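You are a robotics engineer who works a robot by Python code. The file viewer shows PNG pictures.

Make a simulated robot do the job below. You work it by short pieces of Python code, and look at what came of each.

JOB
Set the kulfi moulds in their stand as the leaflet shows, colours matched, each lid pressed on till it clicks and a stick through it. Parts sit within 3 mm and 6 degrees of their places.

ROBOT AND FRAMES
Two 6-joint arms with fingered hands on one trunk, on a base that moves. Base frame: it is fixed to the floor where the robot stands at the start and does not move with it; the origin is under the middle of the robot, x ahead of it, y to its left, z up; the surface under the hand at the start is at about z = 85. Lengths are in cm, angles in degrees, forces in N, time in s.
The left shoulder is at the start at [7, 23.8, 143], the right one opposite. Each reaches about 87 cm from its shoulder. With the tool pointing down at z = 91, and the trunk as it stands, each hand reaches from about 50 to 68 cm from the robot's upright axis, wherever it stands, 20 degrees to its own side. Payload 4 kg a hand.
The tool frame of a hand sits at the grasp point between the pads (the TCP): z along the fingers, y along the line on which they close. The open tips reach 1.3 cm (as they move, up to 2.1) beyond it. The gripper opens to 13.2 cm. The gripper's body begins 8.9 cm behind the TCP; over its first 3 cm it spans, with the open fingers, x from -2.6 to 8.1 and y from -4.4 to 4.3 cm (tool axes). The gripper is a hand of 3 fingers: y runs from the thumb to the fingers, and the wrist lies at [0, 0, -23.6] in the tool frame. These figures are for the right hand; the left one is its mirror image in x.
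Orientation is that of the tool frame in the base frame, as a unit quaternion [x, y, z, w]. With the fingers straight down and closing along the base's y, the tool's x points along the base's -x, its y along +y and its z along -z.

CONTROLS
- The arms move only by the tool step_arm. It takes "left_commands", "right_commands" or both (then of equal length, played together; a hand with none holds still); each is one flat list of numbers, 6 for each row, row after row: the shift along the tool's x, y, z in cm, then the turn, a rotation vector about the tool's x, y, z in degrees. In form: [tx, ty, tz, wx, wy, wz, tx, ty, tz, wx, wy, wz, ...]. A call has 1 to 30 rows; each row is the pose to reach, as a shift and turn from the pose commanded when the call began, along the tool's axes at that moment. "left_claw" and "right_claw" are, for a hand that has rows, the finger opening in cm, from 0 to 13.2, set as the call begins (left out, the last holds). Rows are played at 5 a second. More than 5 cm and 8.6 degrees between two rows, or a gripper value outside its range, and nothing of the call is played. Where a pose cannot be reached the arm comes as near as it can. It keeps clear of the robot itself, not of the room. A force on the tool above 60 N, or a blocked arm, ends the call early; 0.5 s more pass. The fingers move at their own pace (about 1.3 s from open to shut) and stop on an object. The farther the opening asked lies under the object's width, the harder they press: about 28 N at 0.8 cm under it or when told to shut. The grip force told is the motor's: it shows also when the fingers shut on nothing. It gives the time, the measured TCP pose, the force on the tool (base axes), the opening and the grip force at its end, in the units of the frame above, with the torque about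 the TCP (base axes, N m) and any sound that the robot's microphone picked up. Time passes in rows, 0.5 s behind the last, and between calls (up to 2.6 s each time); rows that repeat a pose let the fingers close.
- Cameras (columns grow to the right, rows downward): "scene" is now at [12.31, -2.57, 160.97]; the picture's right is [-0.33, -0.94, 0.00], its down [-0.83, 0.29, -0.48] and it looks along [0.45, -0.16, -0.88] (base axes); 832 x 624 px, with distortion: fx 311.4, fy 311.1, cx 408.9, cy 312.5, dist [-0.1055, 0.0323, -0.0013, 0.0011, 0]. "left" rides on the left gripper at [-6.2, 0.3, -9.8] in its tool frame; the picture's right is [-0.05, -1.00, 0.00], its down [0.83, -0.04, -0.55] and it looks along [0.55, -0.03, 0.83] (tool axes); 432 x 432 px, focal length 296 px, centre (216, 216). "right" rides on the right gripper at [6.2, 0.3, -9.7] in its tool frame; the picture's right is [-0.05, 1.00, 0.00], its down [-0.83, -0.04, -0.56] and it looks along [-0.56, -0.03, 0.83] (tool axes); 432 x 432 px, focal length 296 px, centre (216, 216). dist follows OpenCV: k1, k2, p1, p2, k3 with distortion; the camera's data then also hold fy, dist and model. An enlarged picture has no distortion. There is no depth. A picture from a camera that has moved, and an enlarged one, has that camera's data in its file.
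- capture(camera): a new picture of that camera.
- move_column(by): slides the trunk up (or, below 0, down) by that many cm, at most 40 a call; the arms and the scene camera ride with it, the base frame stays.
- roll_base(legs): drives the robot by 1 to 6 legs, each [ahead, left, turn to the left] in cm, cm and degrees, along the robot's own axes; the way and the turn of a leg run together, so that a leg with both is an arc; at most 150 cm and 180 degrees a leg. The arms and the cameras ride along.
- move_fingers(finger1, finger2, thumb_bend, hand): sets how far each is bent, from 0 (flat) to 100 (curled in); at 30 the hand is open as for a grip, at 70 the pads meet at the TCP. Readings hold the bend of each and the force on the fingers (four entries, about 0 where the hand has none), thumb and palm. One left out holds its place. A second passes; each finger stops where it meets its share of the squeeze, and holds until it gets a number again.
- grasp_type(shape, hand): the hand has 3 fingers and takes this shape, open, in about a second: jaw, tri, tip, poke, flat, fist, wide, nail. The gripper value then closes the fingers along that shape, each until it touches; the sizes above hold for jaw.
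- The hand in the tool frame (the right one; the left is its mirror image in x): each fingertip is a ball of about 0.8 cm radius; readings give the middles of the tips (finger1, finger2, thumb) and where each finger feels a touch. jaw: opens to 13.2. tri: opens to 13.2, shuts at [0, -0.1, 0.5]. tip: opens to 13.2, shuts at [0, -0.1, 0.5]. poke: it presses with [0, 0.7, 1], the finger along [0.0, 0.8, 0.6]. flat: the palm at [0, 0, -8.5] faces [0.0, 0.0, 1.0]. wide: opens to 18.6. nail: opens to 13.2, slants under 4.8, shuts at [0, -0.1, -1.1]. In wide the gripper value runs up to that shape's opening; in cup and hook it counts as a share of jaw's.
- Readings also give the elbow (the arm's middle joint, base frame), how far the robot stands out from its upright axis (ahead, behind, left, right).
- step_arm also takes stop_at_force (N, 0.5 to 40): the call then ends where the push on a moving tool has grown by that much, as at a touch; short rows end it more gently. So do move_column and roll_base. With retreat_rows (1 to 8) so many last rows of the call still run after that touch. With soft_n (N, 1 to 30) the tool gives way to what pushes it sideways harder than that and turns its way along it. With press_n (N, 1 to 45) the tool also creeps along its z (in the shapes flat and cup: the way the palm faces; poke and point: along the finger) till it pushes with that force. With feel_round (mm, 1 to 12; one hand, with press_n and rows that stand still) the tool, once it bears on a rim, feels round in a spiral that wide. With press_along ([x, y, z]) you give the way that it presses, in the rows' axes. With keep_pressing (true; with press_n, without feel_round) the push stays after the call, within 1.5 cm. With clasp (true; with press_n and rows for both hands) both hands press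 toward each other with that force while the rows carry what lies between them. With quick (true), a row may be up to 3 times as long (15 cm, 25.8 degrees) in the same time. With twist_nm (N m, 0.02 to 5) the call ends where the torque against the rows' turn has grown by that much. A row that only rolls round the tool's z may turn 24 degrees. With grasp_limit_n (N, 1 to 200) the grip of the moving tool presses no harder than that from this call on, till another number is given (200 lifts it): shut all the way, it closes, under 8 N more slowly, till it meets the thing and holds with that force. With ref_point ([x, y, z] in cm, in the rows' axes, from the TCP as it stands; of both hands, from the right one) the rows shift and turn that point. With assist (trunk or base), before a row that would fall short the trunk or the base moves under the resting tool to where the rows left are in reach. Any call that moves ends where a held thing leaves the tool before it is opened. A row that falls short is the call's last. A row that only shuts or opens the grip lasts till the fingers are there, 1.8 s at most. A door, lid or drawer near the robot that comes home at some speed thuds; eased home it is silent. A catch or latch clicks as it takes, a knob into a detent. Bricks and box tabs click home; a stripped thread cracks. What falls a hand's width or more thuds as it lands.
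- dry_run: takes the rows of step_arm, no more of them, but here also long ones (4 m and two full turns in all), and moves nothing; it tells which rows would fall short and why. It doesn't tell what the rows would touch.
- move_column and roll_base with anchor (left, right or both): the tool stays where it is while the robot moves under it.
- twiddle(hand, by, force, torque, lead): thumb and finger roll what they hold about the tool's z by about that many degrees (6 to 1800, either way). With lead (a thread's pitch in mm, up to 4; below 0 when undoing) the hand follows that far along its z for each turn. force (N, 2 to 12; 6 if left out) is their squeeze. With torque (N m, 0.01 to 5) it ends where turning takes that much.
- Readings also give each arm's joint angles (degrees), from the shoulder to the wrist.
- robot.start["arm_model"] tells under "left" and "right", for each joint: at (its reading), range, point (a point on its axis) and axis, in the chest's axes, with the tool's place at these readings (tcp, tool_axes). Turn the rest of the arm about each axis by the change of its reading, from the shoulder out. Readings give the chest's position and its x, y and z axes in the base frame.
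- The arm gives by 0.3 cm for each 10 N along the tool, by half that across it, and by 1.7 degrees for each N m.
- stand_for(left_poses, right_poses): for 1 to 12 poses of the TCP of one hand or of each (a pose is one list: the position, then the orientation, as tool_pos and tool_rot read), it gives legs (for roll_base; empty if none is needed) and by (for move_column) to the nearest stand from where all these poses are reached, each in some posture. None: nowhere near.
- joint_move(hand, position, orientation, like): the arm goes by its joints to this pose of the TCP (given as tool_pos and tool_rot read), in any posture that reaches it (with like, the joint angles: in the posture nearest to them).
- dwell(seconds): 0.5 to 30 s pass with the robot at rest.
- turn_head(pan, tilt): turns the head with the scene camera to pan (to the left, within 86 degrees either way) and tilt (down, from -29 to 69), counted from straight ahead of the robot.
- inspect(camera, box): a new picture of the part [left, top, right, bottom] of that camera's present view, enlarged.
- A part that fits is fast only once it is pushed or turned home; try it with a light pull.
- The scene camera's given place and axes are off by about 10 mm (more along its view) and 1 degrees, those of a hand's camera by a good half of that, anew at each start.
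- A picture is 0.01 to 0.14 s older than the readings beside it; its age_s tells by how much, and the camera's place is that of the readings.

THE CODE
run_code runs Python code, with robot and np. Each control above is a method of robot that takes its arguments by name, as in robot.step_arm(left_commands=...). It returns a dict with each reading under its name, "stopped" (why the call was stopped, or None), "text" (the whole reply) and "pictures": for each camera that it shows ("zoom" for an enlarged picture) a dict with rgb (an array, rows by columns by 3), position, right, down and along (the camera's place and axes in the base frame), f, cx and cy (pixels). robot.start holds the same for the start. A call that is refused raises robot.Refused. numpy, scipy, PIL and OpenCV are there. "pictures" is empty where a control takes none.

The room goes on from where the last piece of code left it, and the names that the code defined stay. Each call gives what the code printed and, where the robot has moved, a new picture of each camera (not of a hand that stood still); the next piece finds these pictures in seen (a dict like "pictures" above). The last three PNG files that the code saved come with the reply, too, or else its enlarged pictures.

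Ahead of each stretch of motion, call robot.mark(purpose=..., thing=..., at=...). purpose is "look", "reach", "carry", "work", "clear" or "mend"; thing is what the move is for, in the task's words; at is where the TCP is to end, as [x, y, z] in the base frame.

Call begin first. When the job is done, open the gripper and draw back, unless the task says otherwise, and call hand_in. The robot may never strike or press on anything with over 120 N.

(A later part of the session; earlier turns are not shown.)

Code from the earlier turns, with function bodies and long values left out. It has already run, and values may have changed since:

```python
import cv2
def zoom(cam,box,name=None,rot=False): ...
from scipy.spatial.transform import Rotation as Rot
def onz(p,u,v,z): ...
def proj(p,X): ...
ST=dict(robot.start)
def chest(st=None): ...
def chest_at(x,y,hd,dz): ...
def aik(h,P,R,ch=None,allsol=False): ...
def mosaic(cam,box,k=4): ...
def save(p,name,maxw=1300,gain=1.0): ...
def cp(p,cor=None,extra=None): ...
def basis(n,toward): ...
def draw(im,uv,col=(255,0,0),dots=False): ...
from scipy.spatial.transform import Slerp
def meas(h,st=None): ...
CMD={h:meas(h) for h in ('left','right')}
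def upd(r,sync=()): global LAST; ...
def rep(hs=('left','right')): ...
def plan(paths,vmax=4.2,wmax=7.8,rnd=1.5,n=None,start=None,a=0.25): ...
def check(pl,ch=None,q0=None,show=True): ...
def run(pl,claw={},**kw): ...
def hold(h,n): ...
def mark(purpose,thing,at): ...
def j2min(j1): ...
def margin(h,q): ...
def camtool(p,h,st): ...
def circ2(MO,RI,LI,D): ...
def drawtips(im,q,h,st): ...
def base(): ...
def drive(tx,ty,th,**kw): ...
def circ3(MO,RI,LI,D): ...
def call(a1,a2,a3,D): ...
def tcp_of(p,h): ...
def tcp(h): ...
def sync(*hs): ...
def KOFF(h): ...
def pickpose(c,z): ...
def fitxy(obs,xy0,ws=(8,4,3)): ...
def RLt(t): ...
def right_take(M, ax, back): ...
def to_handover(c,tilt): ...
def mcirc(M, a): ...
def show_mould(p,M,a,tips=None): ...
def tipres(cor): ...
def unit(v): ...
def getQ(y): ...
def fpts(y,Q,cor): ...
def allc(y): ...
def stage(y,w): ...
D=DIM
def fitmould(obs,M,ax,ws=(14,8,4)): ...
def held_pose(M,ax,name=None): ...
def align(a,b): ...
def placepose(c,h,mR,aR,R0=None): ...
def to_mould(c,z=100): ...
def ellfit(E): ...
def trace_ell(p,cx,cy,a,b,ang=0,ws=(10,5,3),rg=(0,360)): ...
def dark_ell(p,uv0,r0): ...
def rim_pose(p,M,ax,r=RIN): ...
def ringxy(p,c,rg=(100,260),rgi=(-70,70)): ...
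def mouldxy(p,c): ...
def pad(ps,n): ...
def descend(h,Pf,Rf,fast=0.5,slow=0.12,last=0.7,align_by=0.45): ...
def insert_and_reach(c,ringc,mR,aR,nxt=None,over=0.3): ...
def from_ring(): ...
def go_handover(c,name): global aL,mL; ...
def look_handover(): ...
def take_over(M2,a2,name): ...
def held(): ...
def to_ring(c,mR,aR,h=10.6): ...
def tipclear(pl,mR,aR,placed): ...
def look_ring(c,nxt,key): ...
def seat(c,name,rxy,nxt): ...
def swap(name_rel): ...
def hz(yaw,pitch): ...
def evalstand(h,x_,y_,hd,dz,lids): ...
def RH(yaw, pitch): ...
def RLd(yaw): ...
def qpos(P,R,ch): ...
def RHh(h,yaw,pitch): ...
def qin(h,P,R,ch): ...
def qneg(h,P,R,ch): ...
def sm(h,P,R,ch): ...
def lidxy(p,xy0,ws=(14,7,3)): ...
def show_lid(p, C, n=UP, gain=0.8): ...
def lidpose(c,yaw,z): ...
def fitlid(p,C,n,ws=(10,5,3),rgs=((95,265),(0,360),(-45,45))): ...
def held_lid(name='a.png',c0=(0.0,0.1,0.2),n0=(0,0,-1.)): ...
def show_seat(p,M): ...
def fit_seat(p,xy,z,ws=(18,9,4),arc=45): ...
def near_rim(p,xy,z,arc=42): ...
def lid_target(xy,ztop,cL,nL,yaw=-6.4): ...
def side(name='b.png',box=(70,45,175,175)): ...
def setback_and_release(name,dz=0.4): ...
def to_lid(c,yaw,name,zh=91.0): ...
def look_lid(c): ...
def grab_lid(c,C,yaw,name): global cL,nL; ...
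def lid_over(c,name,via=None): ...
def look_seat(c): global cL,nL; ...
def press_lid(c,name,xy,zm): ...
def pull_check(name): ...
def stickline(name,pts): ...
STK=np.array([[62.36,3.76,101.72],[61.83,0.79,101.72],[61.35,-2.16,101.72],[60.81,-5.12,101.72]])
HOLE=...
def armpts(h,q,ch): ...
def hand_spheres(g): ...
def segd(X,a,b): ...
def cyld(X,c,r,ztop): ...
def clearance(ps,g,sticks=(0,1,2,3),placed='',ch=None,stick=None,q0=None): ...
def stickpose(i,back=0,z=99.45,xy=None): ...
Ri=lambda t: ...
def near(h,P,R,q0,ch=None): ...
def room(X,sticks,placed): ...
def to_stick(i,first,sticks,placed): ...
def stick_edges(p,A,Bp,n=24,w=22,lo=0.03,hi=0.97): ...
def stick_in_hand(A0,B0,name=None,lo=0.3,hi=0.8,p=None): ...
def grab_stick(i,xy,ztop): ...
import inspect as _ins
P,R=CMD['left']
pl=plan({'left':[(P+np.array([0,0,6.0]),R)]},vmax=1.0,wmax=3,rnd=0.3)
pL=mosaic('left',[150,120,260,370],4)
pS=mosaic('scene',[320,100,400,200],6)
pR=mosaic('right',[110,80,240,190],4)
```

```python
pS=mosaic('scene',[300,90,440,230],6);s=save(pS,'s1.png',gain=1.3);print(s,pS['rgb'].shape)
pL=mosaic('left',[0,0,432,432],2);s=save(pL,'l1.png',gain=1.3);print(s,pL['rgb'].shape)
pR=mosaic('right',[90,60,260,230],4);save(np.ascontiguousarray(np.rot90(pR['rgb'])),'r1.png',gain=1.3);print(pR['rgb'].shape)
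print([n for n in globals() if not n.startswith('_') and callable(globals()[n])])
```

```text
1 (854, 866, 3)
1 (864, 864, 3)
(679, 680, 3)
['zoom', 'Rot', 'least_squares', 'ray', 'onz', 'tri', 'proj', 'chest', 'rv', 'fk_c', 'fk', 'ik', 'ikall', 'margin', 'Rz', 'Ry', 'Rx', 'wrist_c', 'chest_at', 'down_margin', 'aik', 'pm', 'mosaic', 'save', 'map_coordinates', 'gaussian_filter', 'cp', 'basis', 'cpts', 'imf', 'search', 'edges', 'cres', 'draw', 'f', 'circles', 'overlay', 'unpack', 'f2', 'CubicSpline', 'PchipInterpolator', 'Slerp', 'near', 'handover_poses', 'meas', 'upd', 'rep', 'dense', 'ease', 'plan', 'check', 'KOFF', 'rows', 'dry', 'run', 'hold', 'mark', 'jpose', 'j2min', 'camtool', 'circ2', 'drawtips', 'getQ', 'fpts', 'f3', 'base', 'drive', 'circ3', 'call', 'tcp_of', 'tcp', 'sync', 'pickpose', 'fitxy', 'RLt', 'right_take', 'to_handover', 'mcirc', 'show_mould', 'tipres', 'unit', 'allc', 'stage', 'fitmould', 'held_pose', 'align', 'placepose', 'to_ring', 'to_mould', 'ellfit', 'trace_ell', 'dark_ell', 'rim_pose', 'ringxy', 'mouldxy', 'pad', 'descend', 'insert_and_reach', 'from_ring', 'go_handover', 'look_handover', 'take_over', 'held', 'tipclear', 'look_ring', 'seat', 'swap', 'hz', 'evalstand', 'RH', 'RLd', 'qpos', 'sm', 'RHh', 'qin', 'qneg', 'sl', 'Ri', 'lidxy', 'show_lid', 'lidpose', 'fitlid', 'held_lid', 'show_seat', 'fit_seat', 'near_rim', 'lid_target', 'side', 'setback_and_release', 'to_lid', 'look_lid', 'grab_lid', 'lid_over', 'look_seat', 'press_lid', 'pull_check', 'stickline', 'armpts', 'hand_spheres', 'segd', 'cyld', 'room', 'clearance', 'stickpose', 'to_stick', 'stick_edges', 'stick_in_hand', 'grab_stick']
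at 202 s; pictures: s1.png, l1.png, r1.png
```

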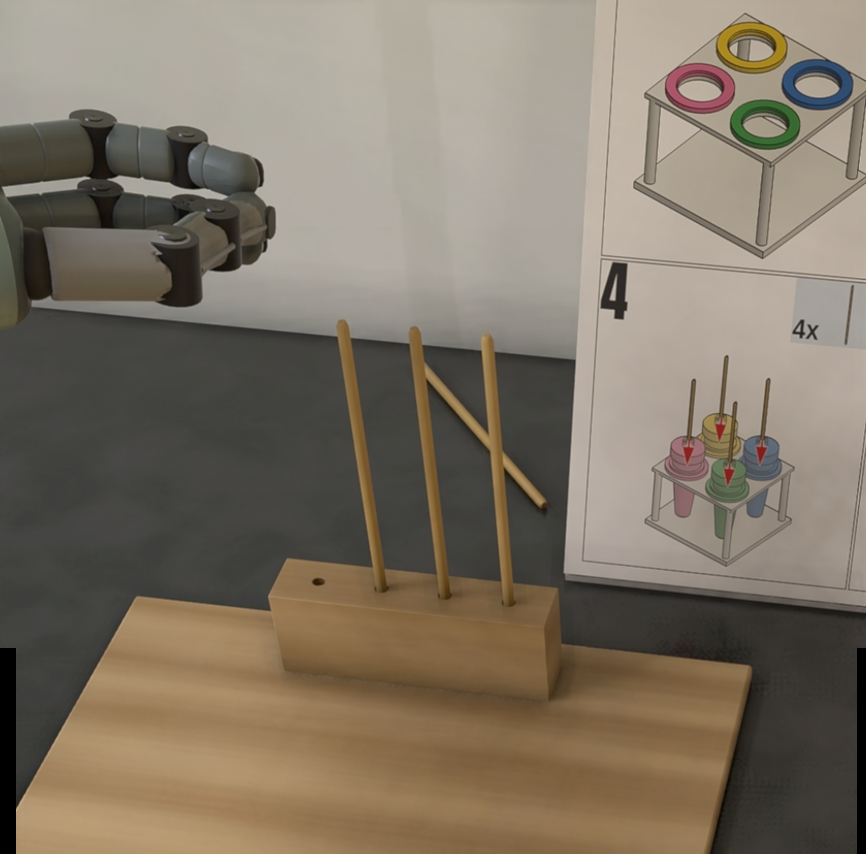

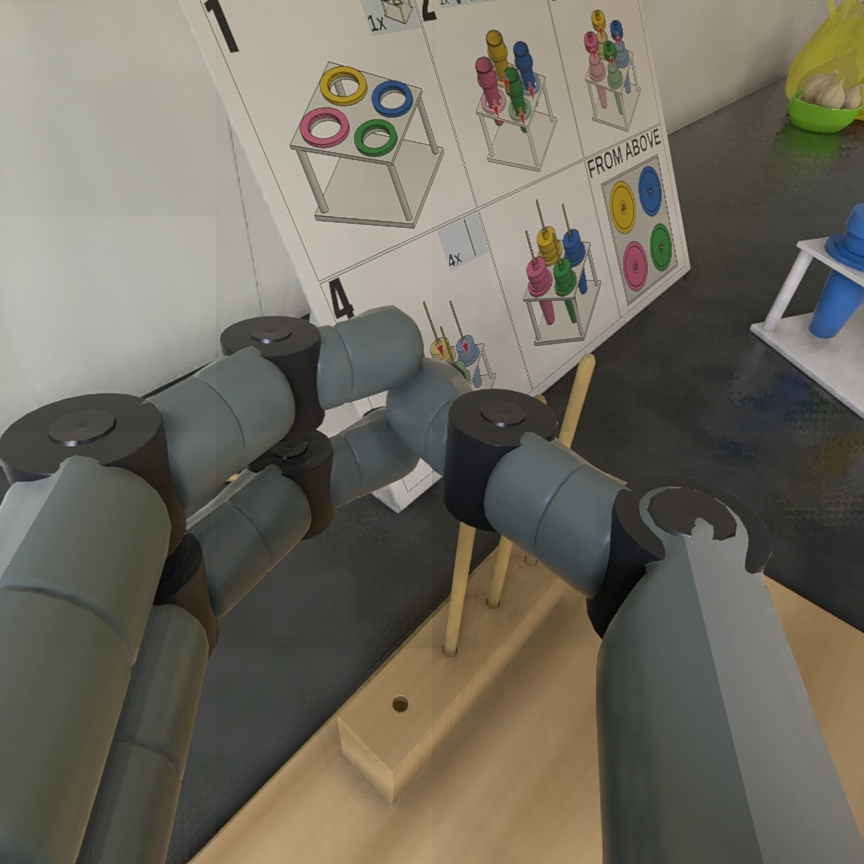

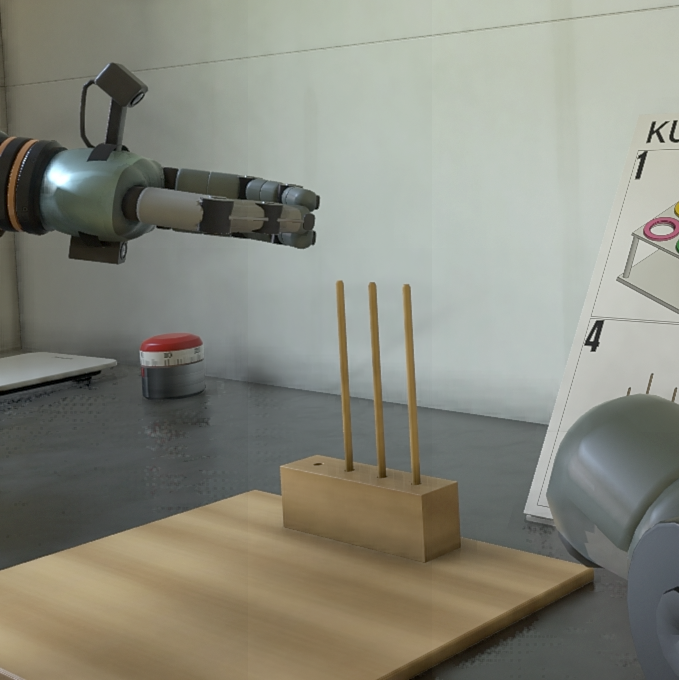

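```python
q=cp(pS)
for nm,(u,v,z) in dict(near=(545,505,85.25),far=(425,367,85.25),wall1=(100,314,85),wall2=(570,358,85),leafL=(566,580,85),leafR=(860,609,85),bTLb=(288,560,89.86),bTRb=(558,589,89.86),bTLf=(270,598,89.86),bTRf=(555,622,89.86),boardFL=(138,598,85.9),boardFR=(750,666,85.9)).items():
    print(nm,np.round(onz(q,u,v,z),2))
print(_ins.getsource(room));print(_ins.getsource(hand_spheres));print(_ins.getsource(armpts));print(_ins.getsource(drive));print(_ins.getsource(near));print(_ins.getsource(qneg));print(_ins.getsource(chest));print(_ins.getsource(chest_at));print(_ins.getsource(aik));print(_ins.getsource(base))
z=zoom('scene',[355,135,405,175],'z1.png')
```

```text
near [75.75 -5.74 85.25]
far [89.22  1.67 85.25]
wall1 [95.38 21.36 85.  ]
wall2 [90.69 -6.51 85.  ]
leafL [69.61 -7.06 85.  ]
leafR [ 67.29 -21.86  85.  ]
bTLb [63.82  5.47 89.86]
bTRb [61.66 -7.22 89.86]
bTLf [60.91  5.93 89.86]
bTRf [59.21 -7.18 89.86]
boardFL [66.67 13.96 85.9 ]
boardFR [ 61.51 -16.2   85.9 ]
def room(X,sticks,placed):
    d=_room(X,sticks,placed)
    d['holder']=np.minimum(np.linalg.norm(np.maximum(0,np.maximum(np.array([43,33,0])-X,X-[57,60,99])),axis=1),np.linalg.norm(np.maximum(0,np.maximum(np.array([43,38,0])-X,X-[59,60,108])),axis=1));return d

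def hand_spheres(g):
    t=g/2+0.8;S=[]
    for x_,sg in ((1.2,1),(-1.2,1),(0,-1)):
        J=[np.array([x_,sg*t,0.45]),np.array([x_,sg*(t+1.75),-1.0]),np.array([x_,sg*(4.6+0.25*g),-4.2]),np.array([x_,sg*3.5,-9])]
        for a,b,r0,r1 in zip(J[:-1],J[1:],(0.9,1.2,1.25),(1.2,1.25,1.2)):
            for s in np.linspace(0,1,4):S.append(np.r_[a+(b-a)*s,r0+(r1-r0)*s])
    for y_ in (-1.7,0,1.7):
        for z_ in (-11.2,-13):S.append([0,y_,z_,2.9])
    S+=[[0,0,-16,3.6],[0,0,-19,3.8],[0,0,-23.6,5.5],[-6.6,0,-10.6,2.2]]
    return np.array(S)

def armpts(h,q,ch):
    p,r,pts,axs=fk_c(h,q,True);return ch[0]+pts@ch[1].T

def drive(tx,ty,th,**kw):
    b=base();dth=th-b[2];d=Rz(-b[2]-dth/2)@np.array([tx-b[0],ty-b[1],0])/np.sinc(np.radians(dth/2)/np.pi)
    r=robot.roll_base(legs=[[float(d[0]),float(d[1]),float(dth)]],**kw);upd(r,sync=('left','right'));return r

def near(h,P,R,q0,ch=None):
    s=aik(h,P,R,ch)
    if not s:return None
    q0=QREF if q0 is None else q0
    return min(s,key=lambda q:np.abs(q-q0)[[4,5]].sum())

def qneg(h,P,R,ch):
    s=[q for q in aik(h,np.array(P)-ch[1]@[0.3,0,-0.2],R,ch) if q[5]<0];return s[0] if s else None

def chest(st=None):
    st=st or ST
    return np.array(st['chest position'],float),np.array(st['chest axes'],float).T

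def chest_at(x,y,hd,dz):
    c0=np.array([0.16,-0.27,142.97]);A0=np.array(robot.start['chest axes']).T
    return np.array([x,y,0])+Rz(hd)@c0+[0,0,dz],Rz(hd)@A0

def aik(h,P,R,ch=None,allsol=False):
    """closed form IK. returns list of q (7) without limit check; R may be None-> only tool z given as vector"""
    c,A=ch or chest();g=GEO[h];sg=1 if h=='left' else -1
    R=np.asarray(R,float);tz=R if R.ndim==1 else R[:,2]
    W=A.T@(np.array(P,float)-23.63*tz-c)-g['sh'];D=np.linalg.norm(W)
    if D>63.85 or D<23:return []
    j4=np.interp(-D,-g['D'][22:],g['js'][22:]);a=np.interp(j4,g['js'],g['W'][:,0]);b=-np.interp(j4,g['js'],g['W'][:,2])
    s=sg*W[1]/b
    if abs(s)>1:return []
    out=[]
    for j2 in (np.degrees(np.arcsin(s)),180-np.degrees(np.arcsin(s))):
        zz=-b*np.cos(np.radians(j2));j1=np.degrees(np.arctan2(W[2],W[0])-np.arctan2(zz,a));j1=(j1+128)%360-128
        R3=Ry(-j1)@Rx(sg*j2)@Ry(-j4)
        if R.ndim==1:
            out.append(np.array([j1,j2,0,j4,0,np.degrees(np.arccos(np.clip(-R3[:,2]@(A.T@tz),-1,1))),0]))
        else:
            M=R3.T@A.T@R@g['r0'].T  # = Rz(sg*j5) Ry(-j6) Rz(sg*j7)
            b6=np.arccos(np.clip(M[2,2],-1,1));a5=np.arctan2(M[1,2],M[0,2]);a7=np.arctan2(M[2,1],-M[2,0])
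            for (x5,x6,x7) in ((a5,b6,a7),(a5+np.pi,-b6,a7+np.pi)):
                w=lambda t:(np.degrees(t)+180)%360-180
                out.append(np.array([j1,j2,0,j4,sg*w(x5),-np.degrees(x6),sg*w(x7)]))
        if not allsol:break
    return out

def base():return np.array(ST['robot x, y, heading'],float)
at 202 s; pictures: z1.png
```

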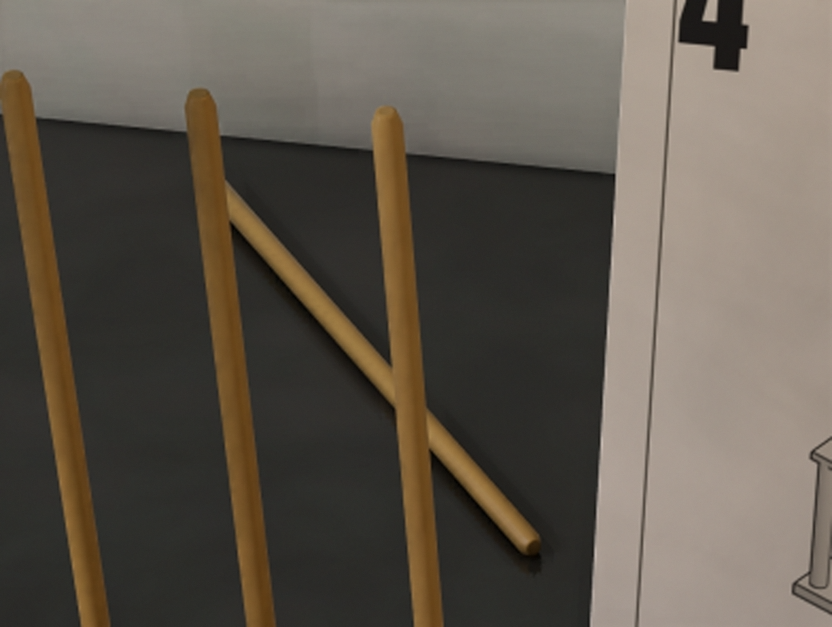

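```python
z=zoom('scene',[315,105,351,132],'z1.png')
P,R=tcp('left');pr=robot.capture(camera='right')['pictures']['right'];pr['cam']='right';uv=proj(cp(pr),P)[0];print(uv)
z=zoom('right',[uv[0]-20,uv[1]-25,uv[0]+20,uv[1]+15]);save(cv2.resize(np.ascontiguousarray(np.rot90(z['rgb'])),None,fx=2,fy=2,interpolation=cv2.INTER_CUBIC),'z2.png',gain=1.3)
pR=mosaic('right',[0,0,432,432],2);save(np.ascontiguousarray(np.rot90(pR['rgb'])),'r1.png',gain=1.3)
print(ST['stands out'],ST['trunk travel left (down, up)'],ST['chest position'])
for j in robot.start['arm_model']['left']['joints'] if 'joints' in robot.start['arm_model']['left'] else [robot.start['arm_model']['left']]:print(j)
```

```text
[205.81 131.78]
[67.0, 26.8, 72.7, 42.4] [-63.9, 30.1] [-21.85, -10.79, 119.53]
{'at': [50.13, -14.27, 0.0, 37.75, -9.13, -88.68, 101.23], 'range': [[-66.0, 170.0], [-23.0, 147.0], [0.0, 0.0], [2.0, 144.0], [-164.0, 164.0], [-115.0, 115.0], [-172.0, 172.0]], 'point': [[6.57, 16.93, 0.05], [6.57, 23.91, 0.04], [13.74, 21.53, -5.91], [32.38, 15.99, -17.49], [42.14, 13.57, -20.63], [63.17, 9.39, -21.02], [63.2, 9.39, -26.52]], 'axis': [[0.0, -1.0, 0.001], [0.6387, 0.0007, 0.7694], [0.0, 0.0, 0.0], [-0.1896, -0.969, 0.1583], [-0.9807, 0.1949, 0.0182], [-0.1949, -0.9808, -0.0004], [-0.0048, 0.0006, 1.0]], 'slides': [False, False, False, False, False, False, False], 'tcp': [63.29, 9.38, -44.66], 'tool_axes': [[-1.0, 0.0002, -0.0048], [0.0002, 1.0, -0.0006], [0.0048, -0.0006, -1.0]]}
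at 202 s; pictures: z1.png, z2.png, r1.png
```

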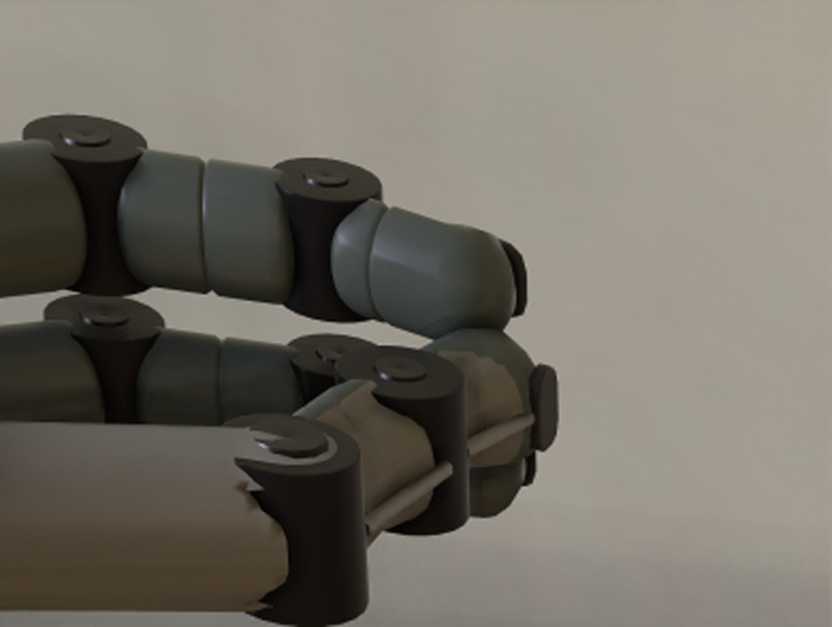

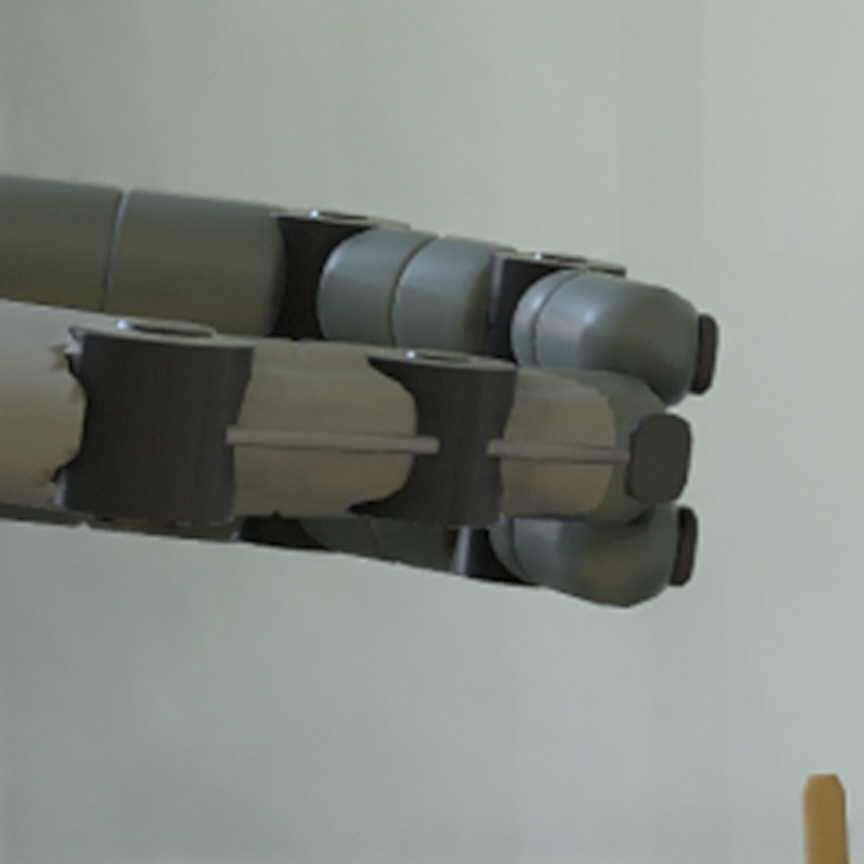

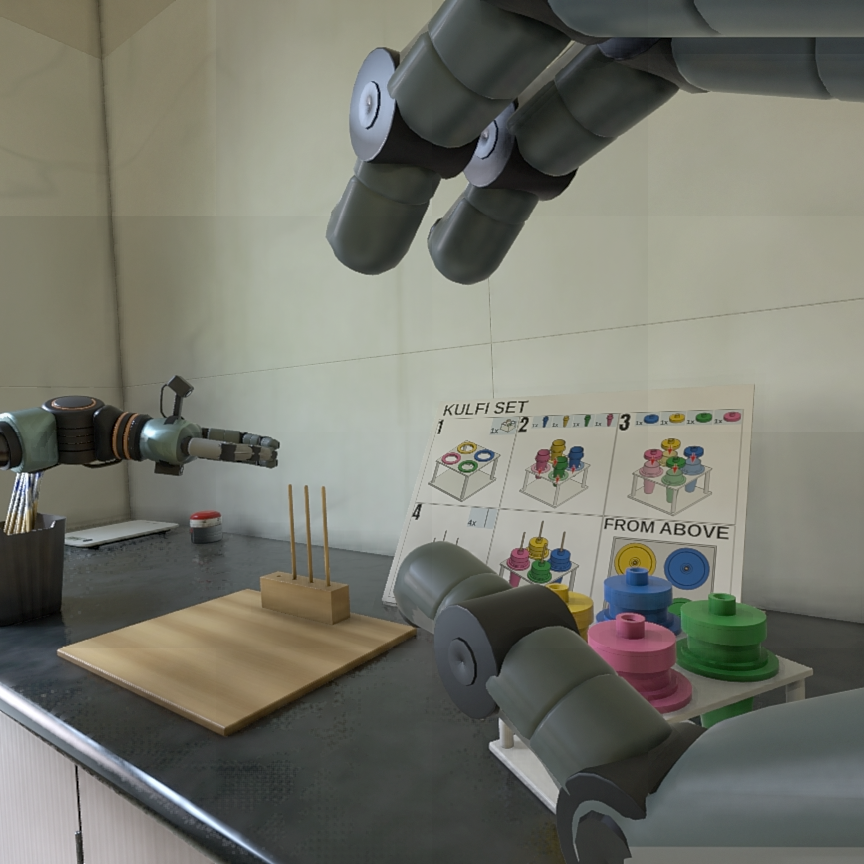

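```python
_hs0=hand_spheres
def hand_spheres(g):
    S=_hs0(g)
    return np.vstack([S,[[2.7,y_,z_,1.2] for y_ in (-0.8,0.8) for z_ in (-13.3,-15.3)]])
ch=chest()
for pit in (0,4):
  for yaw in (-45,-50,-55,-59,-65):
    R=RH(yaw,pit);o=[]
    for i in (1,2,3):
        P=np.r_[STK[i][:2],99.7]-R@np.array([0,0,-0.8]);q=qneg('left',P,R,ch)
        o.append(None if q is None else (round(margin('left',q)),list(clearance([(P,R)],2.0,sticks=[j for j in (1,2,3) if j>i],q0=q).items())[:2]))
    print(pit,yaw,o)
for pit in (0,):
  for c,placed in (('g',''),('b','g'),('p','g'),('y','gbp'),('p','gb'),('b','gp')):
    for yaw in (-55,-60,-65,-70,-75,-80,-85,-90):
        R=RH(yaw,pit);o=[]
        for z in (100.2,112.5):
            P=np.r_[HOLE[c],z]-R@np.array([0,0,-0.8]);q=qneg('left',P,R,ch)
            o.append(None if q is None else round(margin('left',q)))
        P=np.r_[HOLE[c],100.2]-R@np.array([0,0,-0.8])
        print(c,placed,yaw,o,[(a,b[0]) for a,b in clearance([(P,R)],2.0,sticks=[],placed=placed).items()][:3])
```

```text
0 -45 [(28, [('s2', (-0.4, 0)), ('s3', (2.4, 0))]), (37, [('s3', (-0.3, 0)), ('block', (7.2, 0))]), (48, [('block', (6.6, 0)), ('leaf', (7.8, 0))])]
0 -50 [(29, [('s2', (-0.3, 0)), ('s3', (2.6, 0))]), (35, [('s3', (-0.3, 0)), ('block', (7.2, 0))]), (42, [('block', (6.5, 0)), ('leaf', (7.6, 0))])]
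0 -55 [(30, [('s2', (-0.2, 0)), ('s3', (2.7, 0))]), (34, [('s3', (-0.2, 0)), ('block', (7.2, 0))]), (39, [('block', (6.4, 0)), ('leaf', (7.3, 0))])]
0 -59 [(32, [('s2', (-0.1, 0)), ('s3', (2.8, 0))]), (35, [('s3', (-0.1, 0)), ('block', (7.1, 0))]), (39, [('block', (6.3, 0)), ('leaf', (7.2, 0))])]
0 -65 [(37, [('s2', (0.1, 0)), ('s3', (2.9, 0))]), (38, [('s3', (0.1, 0)), ('leaf', (6.8, 0))]), (40, [('block', (6.2, 0)), ('leaf', (6.9, 0))])]
4 -45 [(39, [('s2', (-0.3, 0)), ('s3', (2.4, 0))]), (49, [('s3', (-0.3, 0)), ('block', (7.4, 0))]), (56, [('block', (7.4, 0)), ('leaf', (7.9, 0))])]
4 -50 [(36, [('s2', (-0.3, 0)), ('s3', (2.6, 0))]), (43, [('s3', (-0.3, 0)), ('block', (7.4, 0))]), (51, [('block', (7.4, 0)), ('leaf', (7.6, 0))])]
4 -55 [(36, [('s2', (-0.2, 0)), ('s3', (2.7, 0))]), (41, [('s3', (-0.2, 0)), ('block', (7.4, 0))]), (47, [('block', (7.3, 0)), ('leaf', (7.4, 0))])]
4 -59 [(38, [('s2', (-0.1, 0)), ('s3', (2.8, 0))]), (41, [('s3', (-0.1, 0)), ('leaf', (7.1, 0))]), (46, [('block', (7.2, 0)), ('leaf', (7.2, 0))])]
4 -65 [(41, [('s2', (0.1, 0)), ('s3', (2.9, 0))]), (43, [('s3', (0.1, 0)), ('leaf', (6.9, 0))]), (45, [('leaf', (7.0, 0)), ('block', (7.1, 0))])]
g  -55 [-4, -3] [('lidy', 0.4), ('lidp', 0.7), ('lidb', 0.8)]
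g  -60 [0, 0] [('lidy', 0.2), ('lidb', 0.5), ('lidp', 0.8)]
g  -65 [3, 3] [('lidy', -0.2), ('lidb', 0.3), ('lidp', 1.0)]
g  -70 [6, 6] [('lidy', -0.4), ('lidb', 0.2), ('lidg', 1.0)]
g  -75 [9, 9] [('lidy', -0.4), ('lidb', 0.2), ('lidg', 1.0)]
g  -80 [11, 12] [('lidy', -0.4), ('lidb', 0.1), ('lidg', 1.0)]
g  -85 [14, 15] [('lidy', -0.4), ('lidb', 0.1), ('lidg', 1.0)]
g  -90 [16, 17] [('lidy', -0.4), ('lidb', 0.1), ('lidg', 1.0)]
b g -55 [7, 8] [('lidy', 0.7), ('lidb', 1.0), ('lidg', 2.7)]
b g -60 [10, 11] [('lidy', 0.8), ('lidb', 1.0), ('lidg', 2.8)]
b g -65 [13, 14] [('lidy', 1.0), ('lidb', 1.0), ('lidg', 2.9)]
b g -70 [15, 17] [('lidb', 1.0), ('lidy', 1.2), ('lidg', 3.1)]
b g -75 [18, 19] [('lidb', 1.0), ('lidy', 1.3), ('lidg', 3.2)]
b g -80 [20, 22] [('lidb', 1.0), ('lidy', 1.3), ('lidg', 3.4)]
b g -85 [22, 24] [('lidb', 1.0), ('lidy', 1.3), ('lidg', 3.5)]
b g -90 [25, 26] [('lidb', 1.0), ('lidy', 1.4), ('lidg', 3.6)]
p g -55 [-11, -13] [('lidy', 0.8), ('lidp', 1.0), ('lidg', 3.2)]
p g -60 [-7, -8] [('lidy', 0.4), ('lidp', 1.0), ('lidg', 3.1)]
p g -65 [-4, -3] [('lidy', 0.2), ('lidp', 1.0), ('lidg', 3.0)]
p g -70 [0, 1] [('lidy', 0.2), ('lidp', 1.0), ('lidg', 2.9)]
p g -75 [3, 6] [('lidy', 0.2), ('lidp', 1.0), ('lidg', 2.8)]
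p g -80 [6, 9] [('lidy', 0.1), ('lidp', 1.0), ('lidg', 2.7)]
p g -85 [10, 12] [('lidy', 0.1), ('lidp', 1.0), ('lidg', 2.6)]
p g -90 [13, 14] [('lidy', 0.1), ('lidp', 1.0), ('lidg', 2.5)]
y gbp -55 [2, 3] [('lidy', 1.0), ('lidp', 2.7), ('stp', 2.7)]
y gbp -60 [6, 8] [('lidy', 1.0), ('lidp', 2.8), ('stp', 2.9)]
y gbp -65 [9, 12] [('lidy', 1.0), ('lidp', 2.9), ('lidb', 3.0)]
y gbp -70 [12, 16] [('lidy', 1.0), ('lidb', 2.9), ('lidp', 3.0)]
y gbp -75 [15, 19] [('lidy', 1.0), ('lidb', 2.9), ('lidp', 3.2)]
y gbp -80 [18, 22] [('lidy', 1.0), ('lidb', 2.8), ('lidp', 3.4)]
y gbp -85 [20, 23] [('lidy', 1.0), ('lidb', 2.6), ('lidp', 3.5)]
y gbp -90 [23, 25] [('lidy', 1.0), ('lidb', 2.5), ('lidp', 3.6)]
p gb -55 [-11, -13] [('lidy', 0.8), ('lidp', 1.0), ('lidg', 3.2)]
p gb -60 [-7, -8] [('lidy', 0.4), ('lidp', 1.0), ('lidg', 3.1)]
p gb -65 [-4, -3] [('lidy', 0.2), ('lidp', 1.0), ('lidg', 3.0)]
p gb -70 [0, 1] [('lidy', 0.2), ('lidp', 1.0), ('lidg', 2.9)]
p gb -75 [3, 6] [('lidy', 0.2), ('lidp', 1.0), ('lidg', 2.8)]
p gb -80 [6, 9] [('lidy', 0.1), ('lidp', 1.0), ('lidg', 2.7)]
p gb -85 [10, 12] [('lidy', 0.1), ('lidp', 1.0), ('lidg', 2.6)]
p gb -90 [13, 14] [('lidy', 0.1), ('lidp', 1.0), ('lidg', 2.5)]
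b gp -55 [7, 8] [('lidy', 0.7), ('lidb', 1.0), ('lidg', 2.7)]
b gp -60 [10, 11] [('lidy', 0.8), ('lidb', 1.0), ('lidg', 2.8)]
b gp -65 [13, 14] [('lidy', 1.0), ('lidb', 1.0), ('lidg', 2.9)]
b gp -70 [15, 17] [('lidb', 1.0), ('lidy', 1.2), ('lidg', 3.1)]
b gp -75 [18, 19] [('lidb', 1.0), ('lidy', 1.3), ('lidg', 3.2)]
b gp -80 [20, 22] [('lidb', 1.0), ('lidy', 1.3), ('lidg', 3.4)]
b gp -85 [22, 24] [('lidb', 1.0), ('lidy', 1.3), ('lidg', 3.5)]
b gp -90 [25, 26] [('lidb', 1.0), ('lidy', 1.4), ('lidg', 3.6)]
at 202 s; pictures: none, as the robot has not moved
```

```python
PIT=0;SG=np.array([0,-0.08,-0.75])
STK[:,1]+=0.2
Pf,Rf=stickpose(1,2.6,99.8)
mark('reach','stick',stickpose(1,0,99.8)[0])
r=robot.grasp_type(shape='nail',hand='left');upd(r);print(ST['left_fingertips'],ST['left_finger_gap'])
sync('left');P,R=CMD['left']
pl=plan({'left':[(Pf+np.array([0,0,3.0]),Slerp([0,1],Rot.from_matrix([R,Rf]))(0.7).as_matrix()),(Pf,Rf)]},vmax=1.2,wmax=3,rnd=1.0);print(check(pl))
print(clearance(pl['left'],2.0,sticks=(1,2,3)))
run(pl,{'left':1.8});rep(['left']);print(ST['left_fingertips'],ST['left_bend'])
pL=mosaic('left',[110,90,330,330],4);save(pL,'l1.png',gain=1.2)
z=zoom('scene',[315,120,375,165],'z1.png')
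P,R=tcp('left');pr=robot.capture(camera='right')['pictures']['right'];pr['cam']='right';uv=proj(cp(pr),P)[0];print(uv)
z=zoom('right',[uv[0]-25,uv[1]-25,uv[0]+25,uv[1]+25]);save(cv2.resize(np.ascontiguousarray(np.rot90(z['rgb'])),None,fx=2,fy=2,interpolation=cv2.INTER_CUBIC),'z2.png',gain=1.3)
```

```text
[[-1.26, 6.85, 0.67], [1.21, 6.76, 0.82], [0.04, -7.05, 0.6]] 12.47
left 7 rows; margin 25.6 min [ 20.  52.   0.  58. 124. -56.  -1.] max [ 25.  59.   0.  63. 138. -52.  17.] step 3.8
True
{'s1': (1.1, 6), 's2': (2.5, 4), 'holder': (4.7, 6), 's3': (5.2, 6), 'block': (7.5, 6)}
t 205.2 stopped: None | base [-21.86, -10.85, -30.2] chest z 119.53
  left [60.99  2.35 99.81] dP [ 0.04 -0.27  0.01] dR [-0.14  0.08  0.21] F [0.0, 0.6, -0.2] T [0.03, 0.0, 0.01] gap 2.35 grip 0.0 ff [0.1, 0.0, 0.1, 0.0, 0.0, 0.1] q [ 21.  52.   0.  58. 138. -54.  -1.]
  >> left joints allow a turn about the tool's z of: [170.0, -170.0]
[[-1.22, 1.72, -1.11], [1.18, 1.78, -1.14], [-0.02, -2.35, -1.18]] [70.0, 70.0, 51.0]
[181.8  137.37]
at 205 s; pictures: scene, left, l1.png, z1.png, z2.png
```

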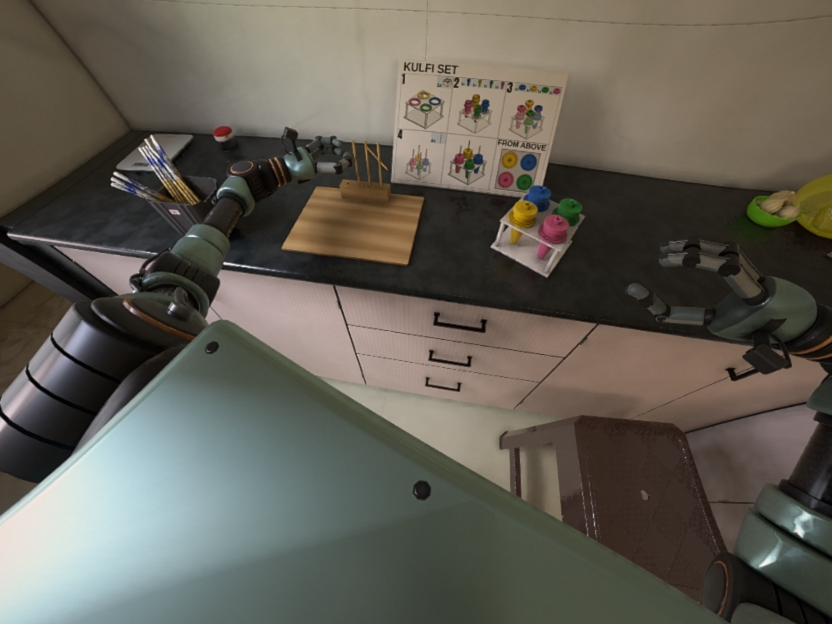

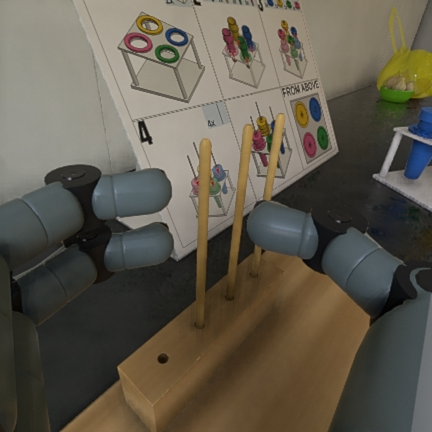

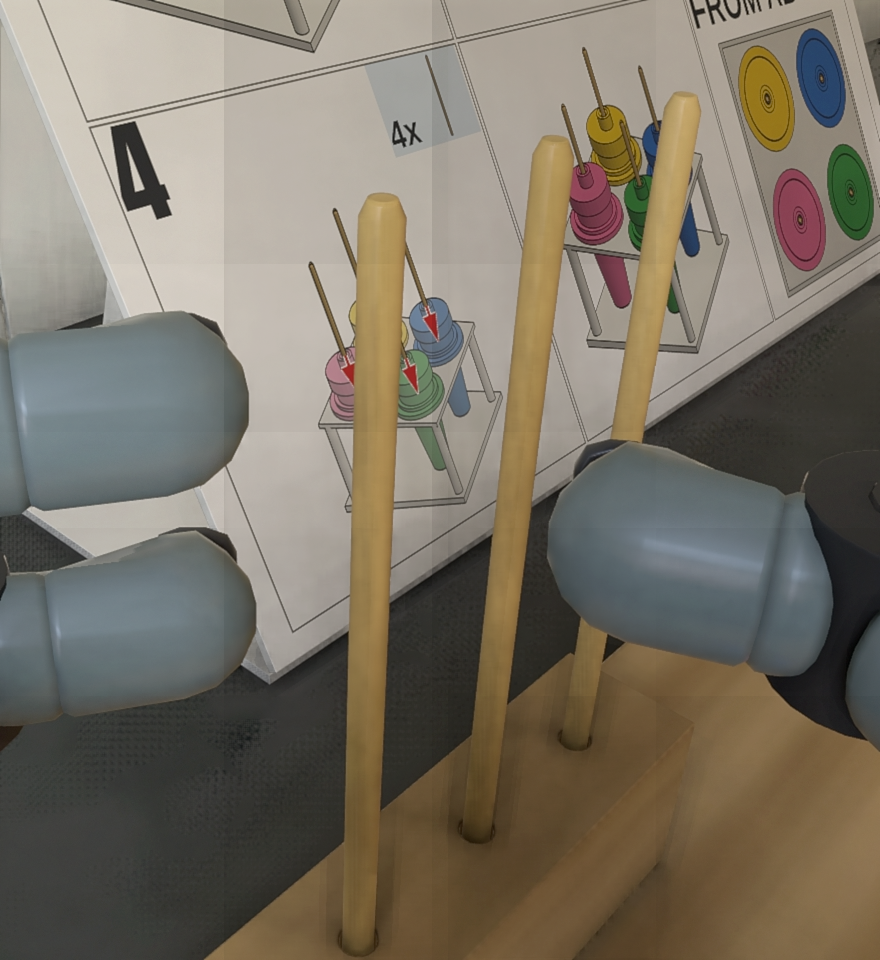

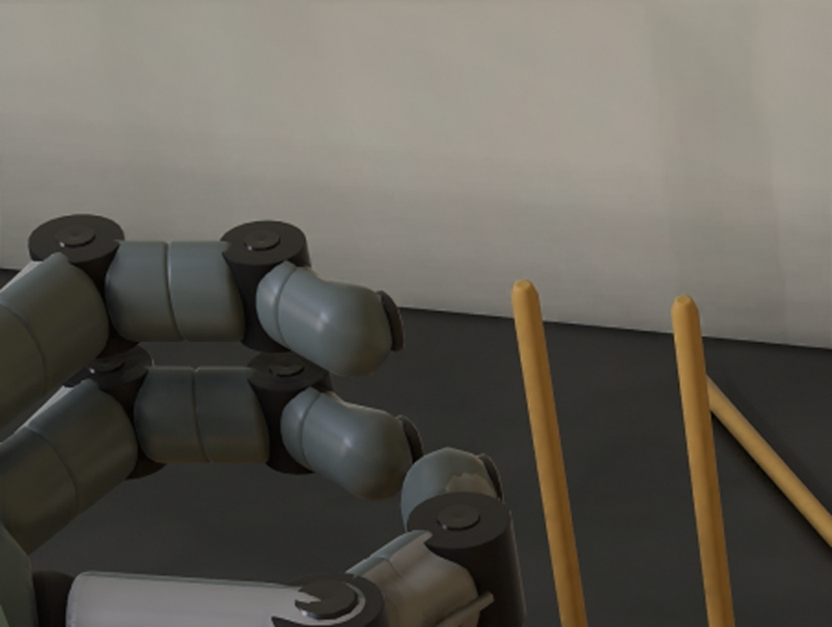

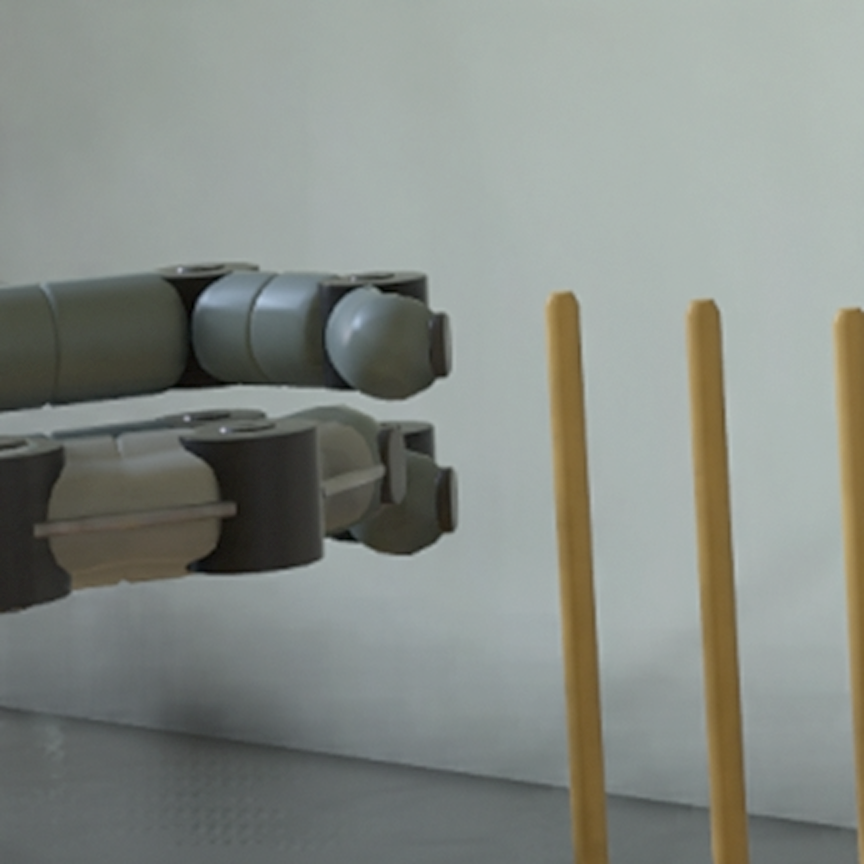

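```python
def Z(cam,box):
    p=zoom(cam,box);p['cam']=cam;return p
def view_at(cam,X,half):
    p=robot.capture(camera=cam)['pictures'][cam];p['cam']=cam;uv=proj(cp(p),X)[0];W,H=(832,624) if cam=='scene' else (432,432)
    hx=half*(4/3 if cam=='scene' else 1);l=min(max(uv[0]-hx,0),W-2*hx);t=min(max(uv[1]-half,0),H-2*half)
    return Z(cam,[l,t,l+2*hx,t+2*half])
def up(p,k):
    q=dict(p);q.update(rgb=cv2.resize(p['rgb'],None,fx=k,fy=k,interpolation=cv2.INTER_CUBIC),f=p['f']*k,cx=p['cx']*k,cy=p['cy']*k);return q
def ov(p,P,R,tips,lines=(),sh=(0,0),gain=0.75):
    q=cp(p);im=np.ascontiguousarray(np.clip(255*(p['rgb']/255.)**gain,0,255).astype(np.uint8))
    for t in tips:
        C=P+R@np.array(t);n=unit(C-q['position']);u,v=basis(n,np.array([.3,.5,.8]));a=np.radians(np.arange(0,361,6))
        draw(im,proj(q,C+0.8*(np.cos(a)[:,None]*u+np.sin(a)[:,None]*v))+sh,(255,0,0))
    for A,B_ in lines:
        n=unit(np.cross(B_-A,A-q['position']))
        for s in (-1,1):draw(im,proj(q,np.array([A,B_])+0.25*s*n)+sh,(0,255,0))
    return im
P,R=tcp('left');print(P,meas('left')[0]);tips=np.array([[-1.2,1.72,-1.12],[1.2,1.75,-1.12],[0,-1.85,-1.15]])
L=[(np.r_[STK[i][:2],89.86],STK[i]) for i in (1,2,3)]
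a=up(view_at('right',P,25),2);save(np.ascontiguousarray(np.rot90(ov(a,P,R,tips,L))),'z2.png')
b=view_at('scene',P,22);save(ov(b,P,R,tips,L),'z1.png')
c=mosaic('left',[110,90,330,350],4);save(ov(c,P,R,tips,L),'l1.png')
```

```text
[61.11  2.43 99.76] [60.99  2.35 99.81]
at 205 s; pictures: z2.png, z1.png, l1.png
```

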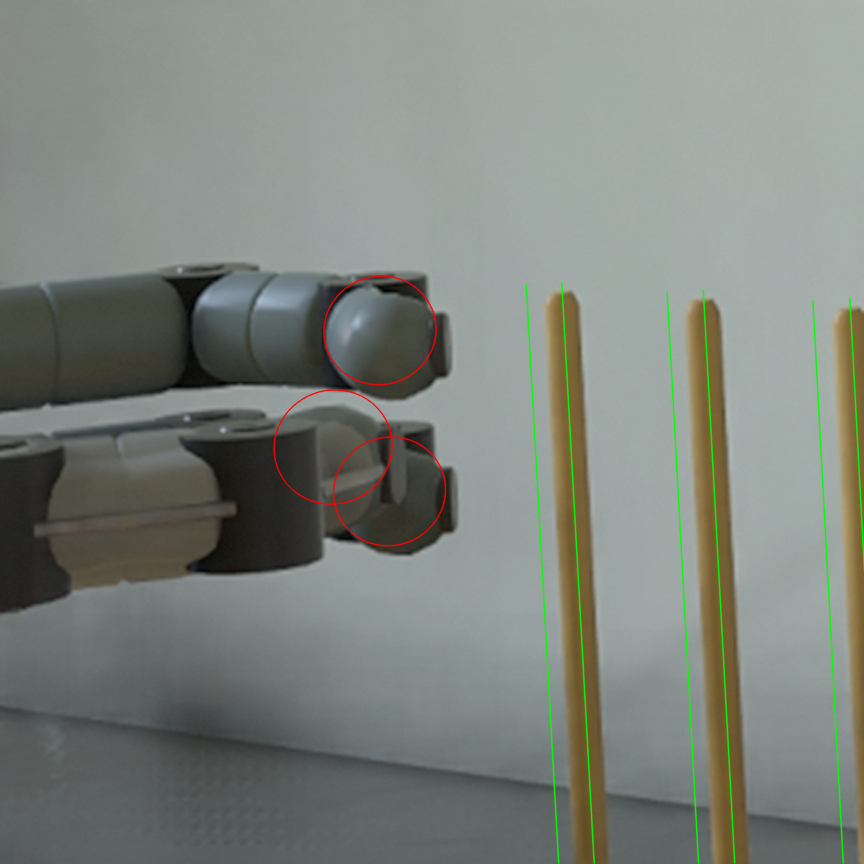

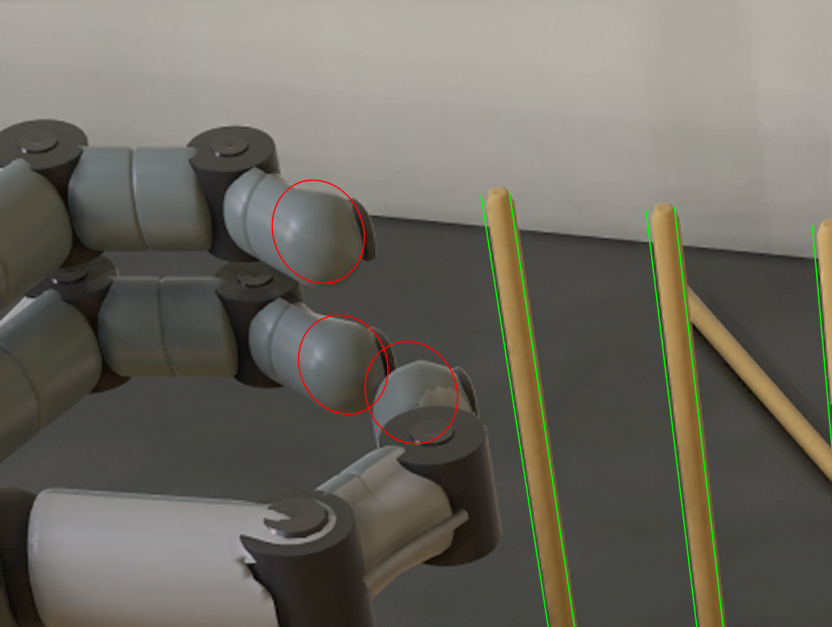

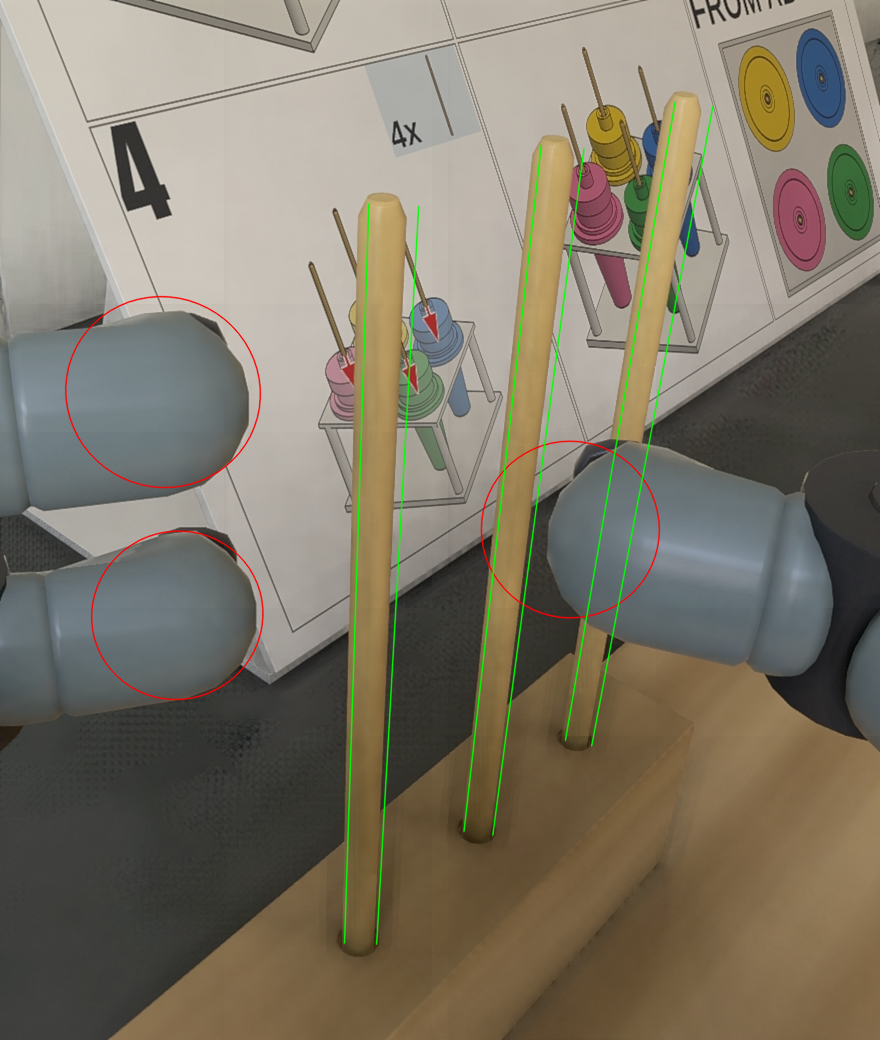

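```python
sync('left');P,R=CMD['left']
Pf=P+R@np.array([-0.08,0.0,2.88])
pl=plan({'left':[(Pf,R)]},vmax=0.8,wmax=3,rnd=0.3);print(len(pl['left']))
mark('reach','stick',Pf);run(pl,stop_at_force=3);rep(['left']);print(ST['left_fingertips'])
def triple(L,sv=True):
    P,R=tcp('left');tips=np.array(ST['left_fingertips']);tips[:,0]=[-1.2,1.2,0];C=P+R@np.array([0,0,-1.1])
    a=up(view_at('right',C,18),2);b=view_at('scene',C,16);c=mosaic('left',[140,130,280,350],5)
    if sv:
        save(np.ascontiguousarray(np.rot90(ov(a,P,R,tips,L))),'z2.png');save(ov(b,P,R,tips,L),'z1.png');save(ov(c,P,R,tips,L),'l1.png')
    return P,R,a,b,c
P,R=tcp('left');X=P+R@np.array([0,-0.08,-1.12]);print(X)
T3=triple([(np.r_[X[:2],89.86],np.r_[X[:2],101.8])])
```

```text
5
t 206.8 stopped: None | base [-21.86, -10.85, -30.2] chest z 119.53
  left [62.4  -0.1  99.63] dP [-0.19 -0.07 -0.21] dR [-0.14 -0.01 -0.03] F [0.6, -0.2, 0.7] T [0.0, -0.02, 0.0] gap 1.79 grip 0.1 ff [0.0, 0.0, 0.1, 0.0, 0.0, 0.0] q [ 27.  48.   0.  54. 131. -54.   1.]
  >> left joints allow a turn about the tool's z of: [170.0, -170.0]
[[-1.22, 1.72, -1.11], [1.18, 1.78, -1.14], [0.03, -1.8, -1.17]]
[61.84  0.78 99.73]
at 207 s; pictures: scene, left, z2.png, z1.png, l1.png
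```

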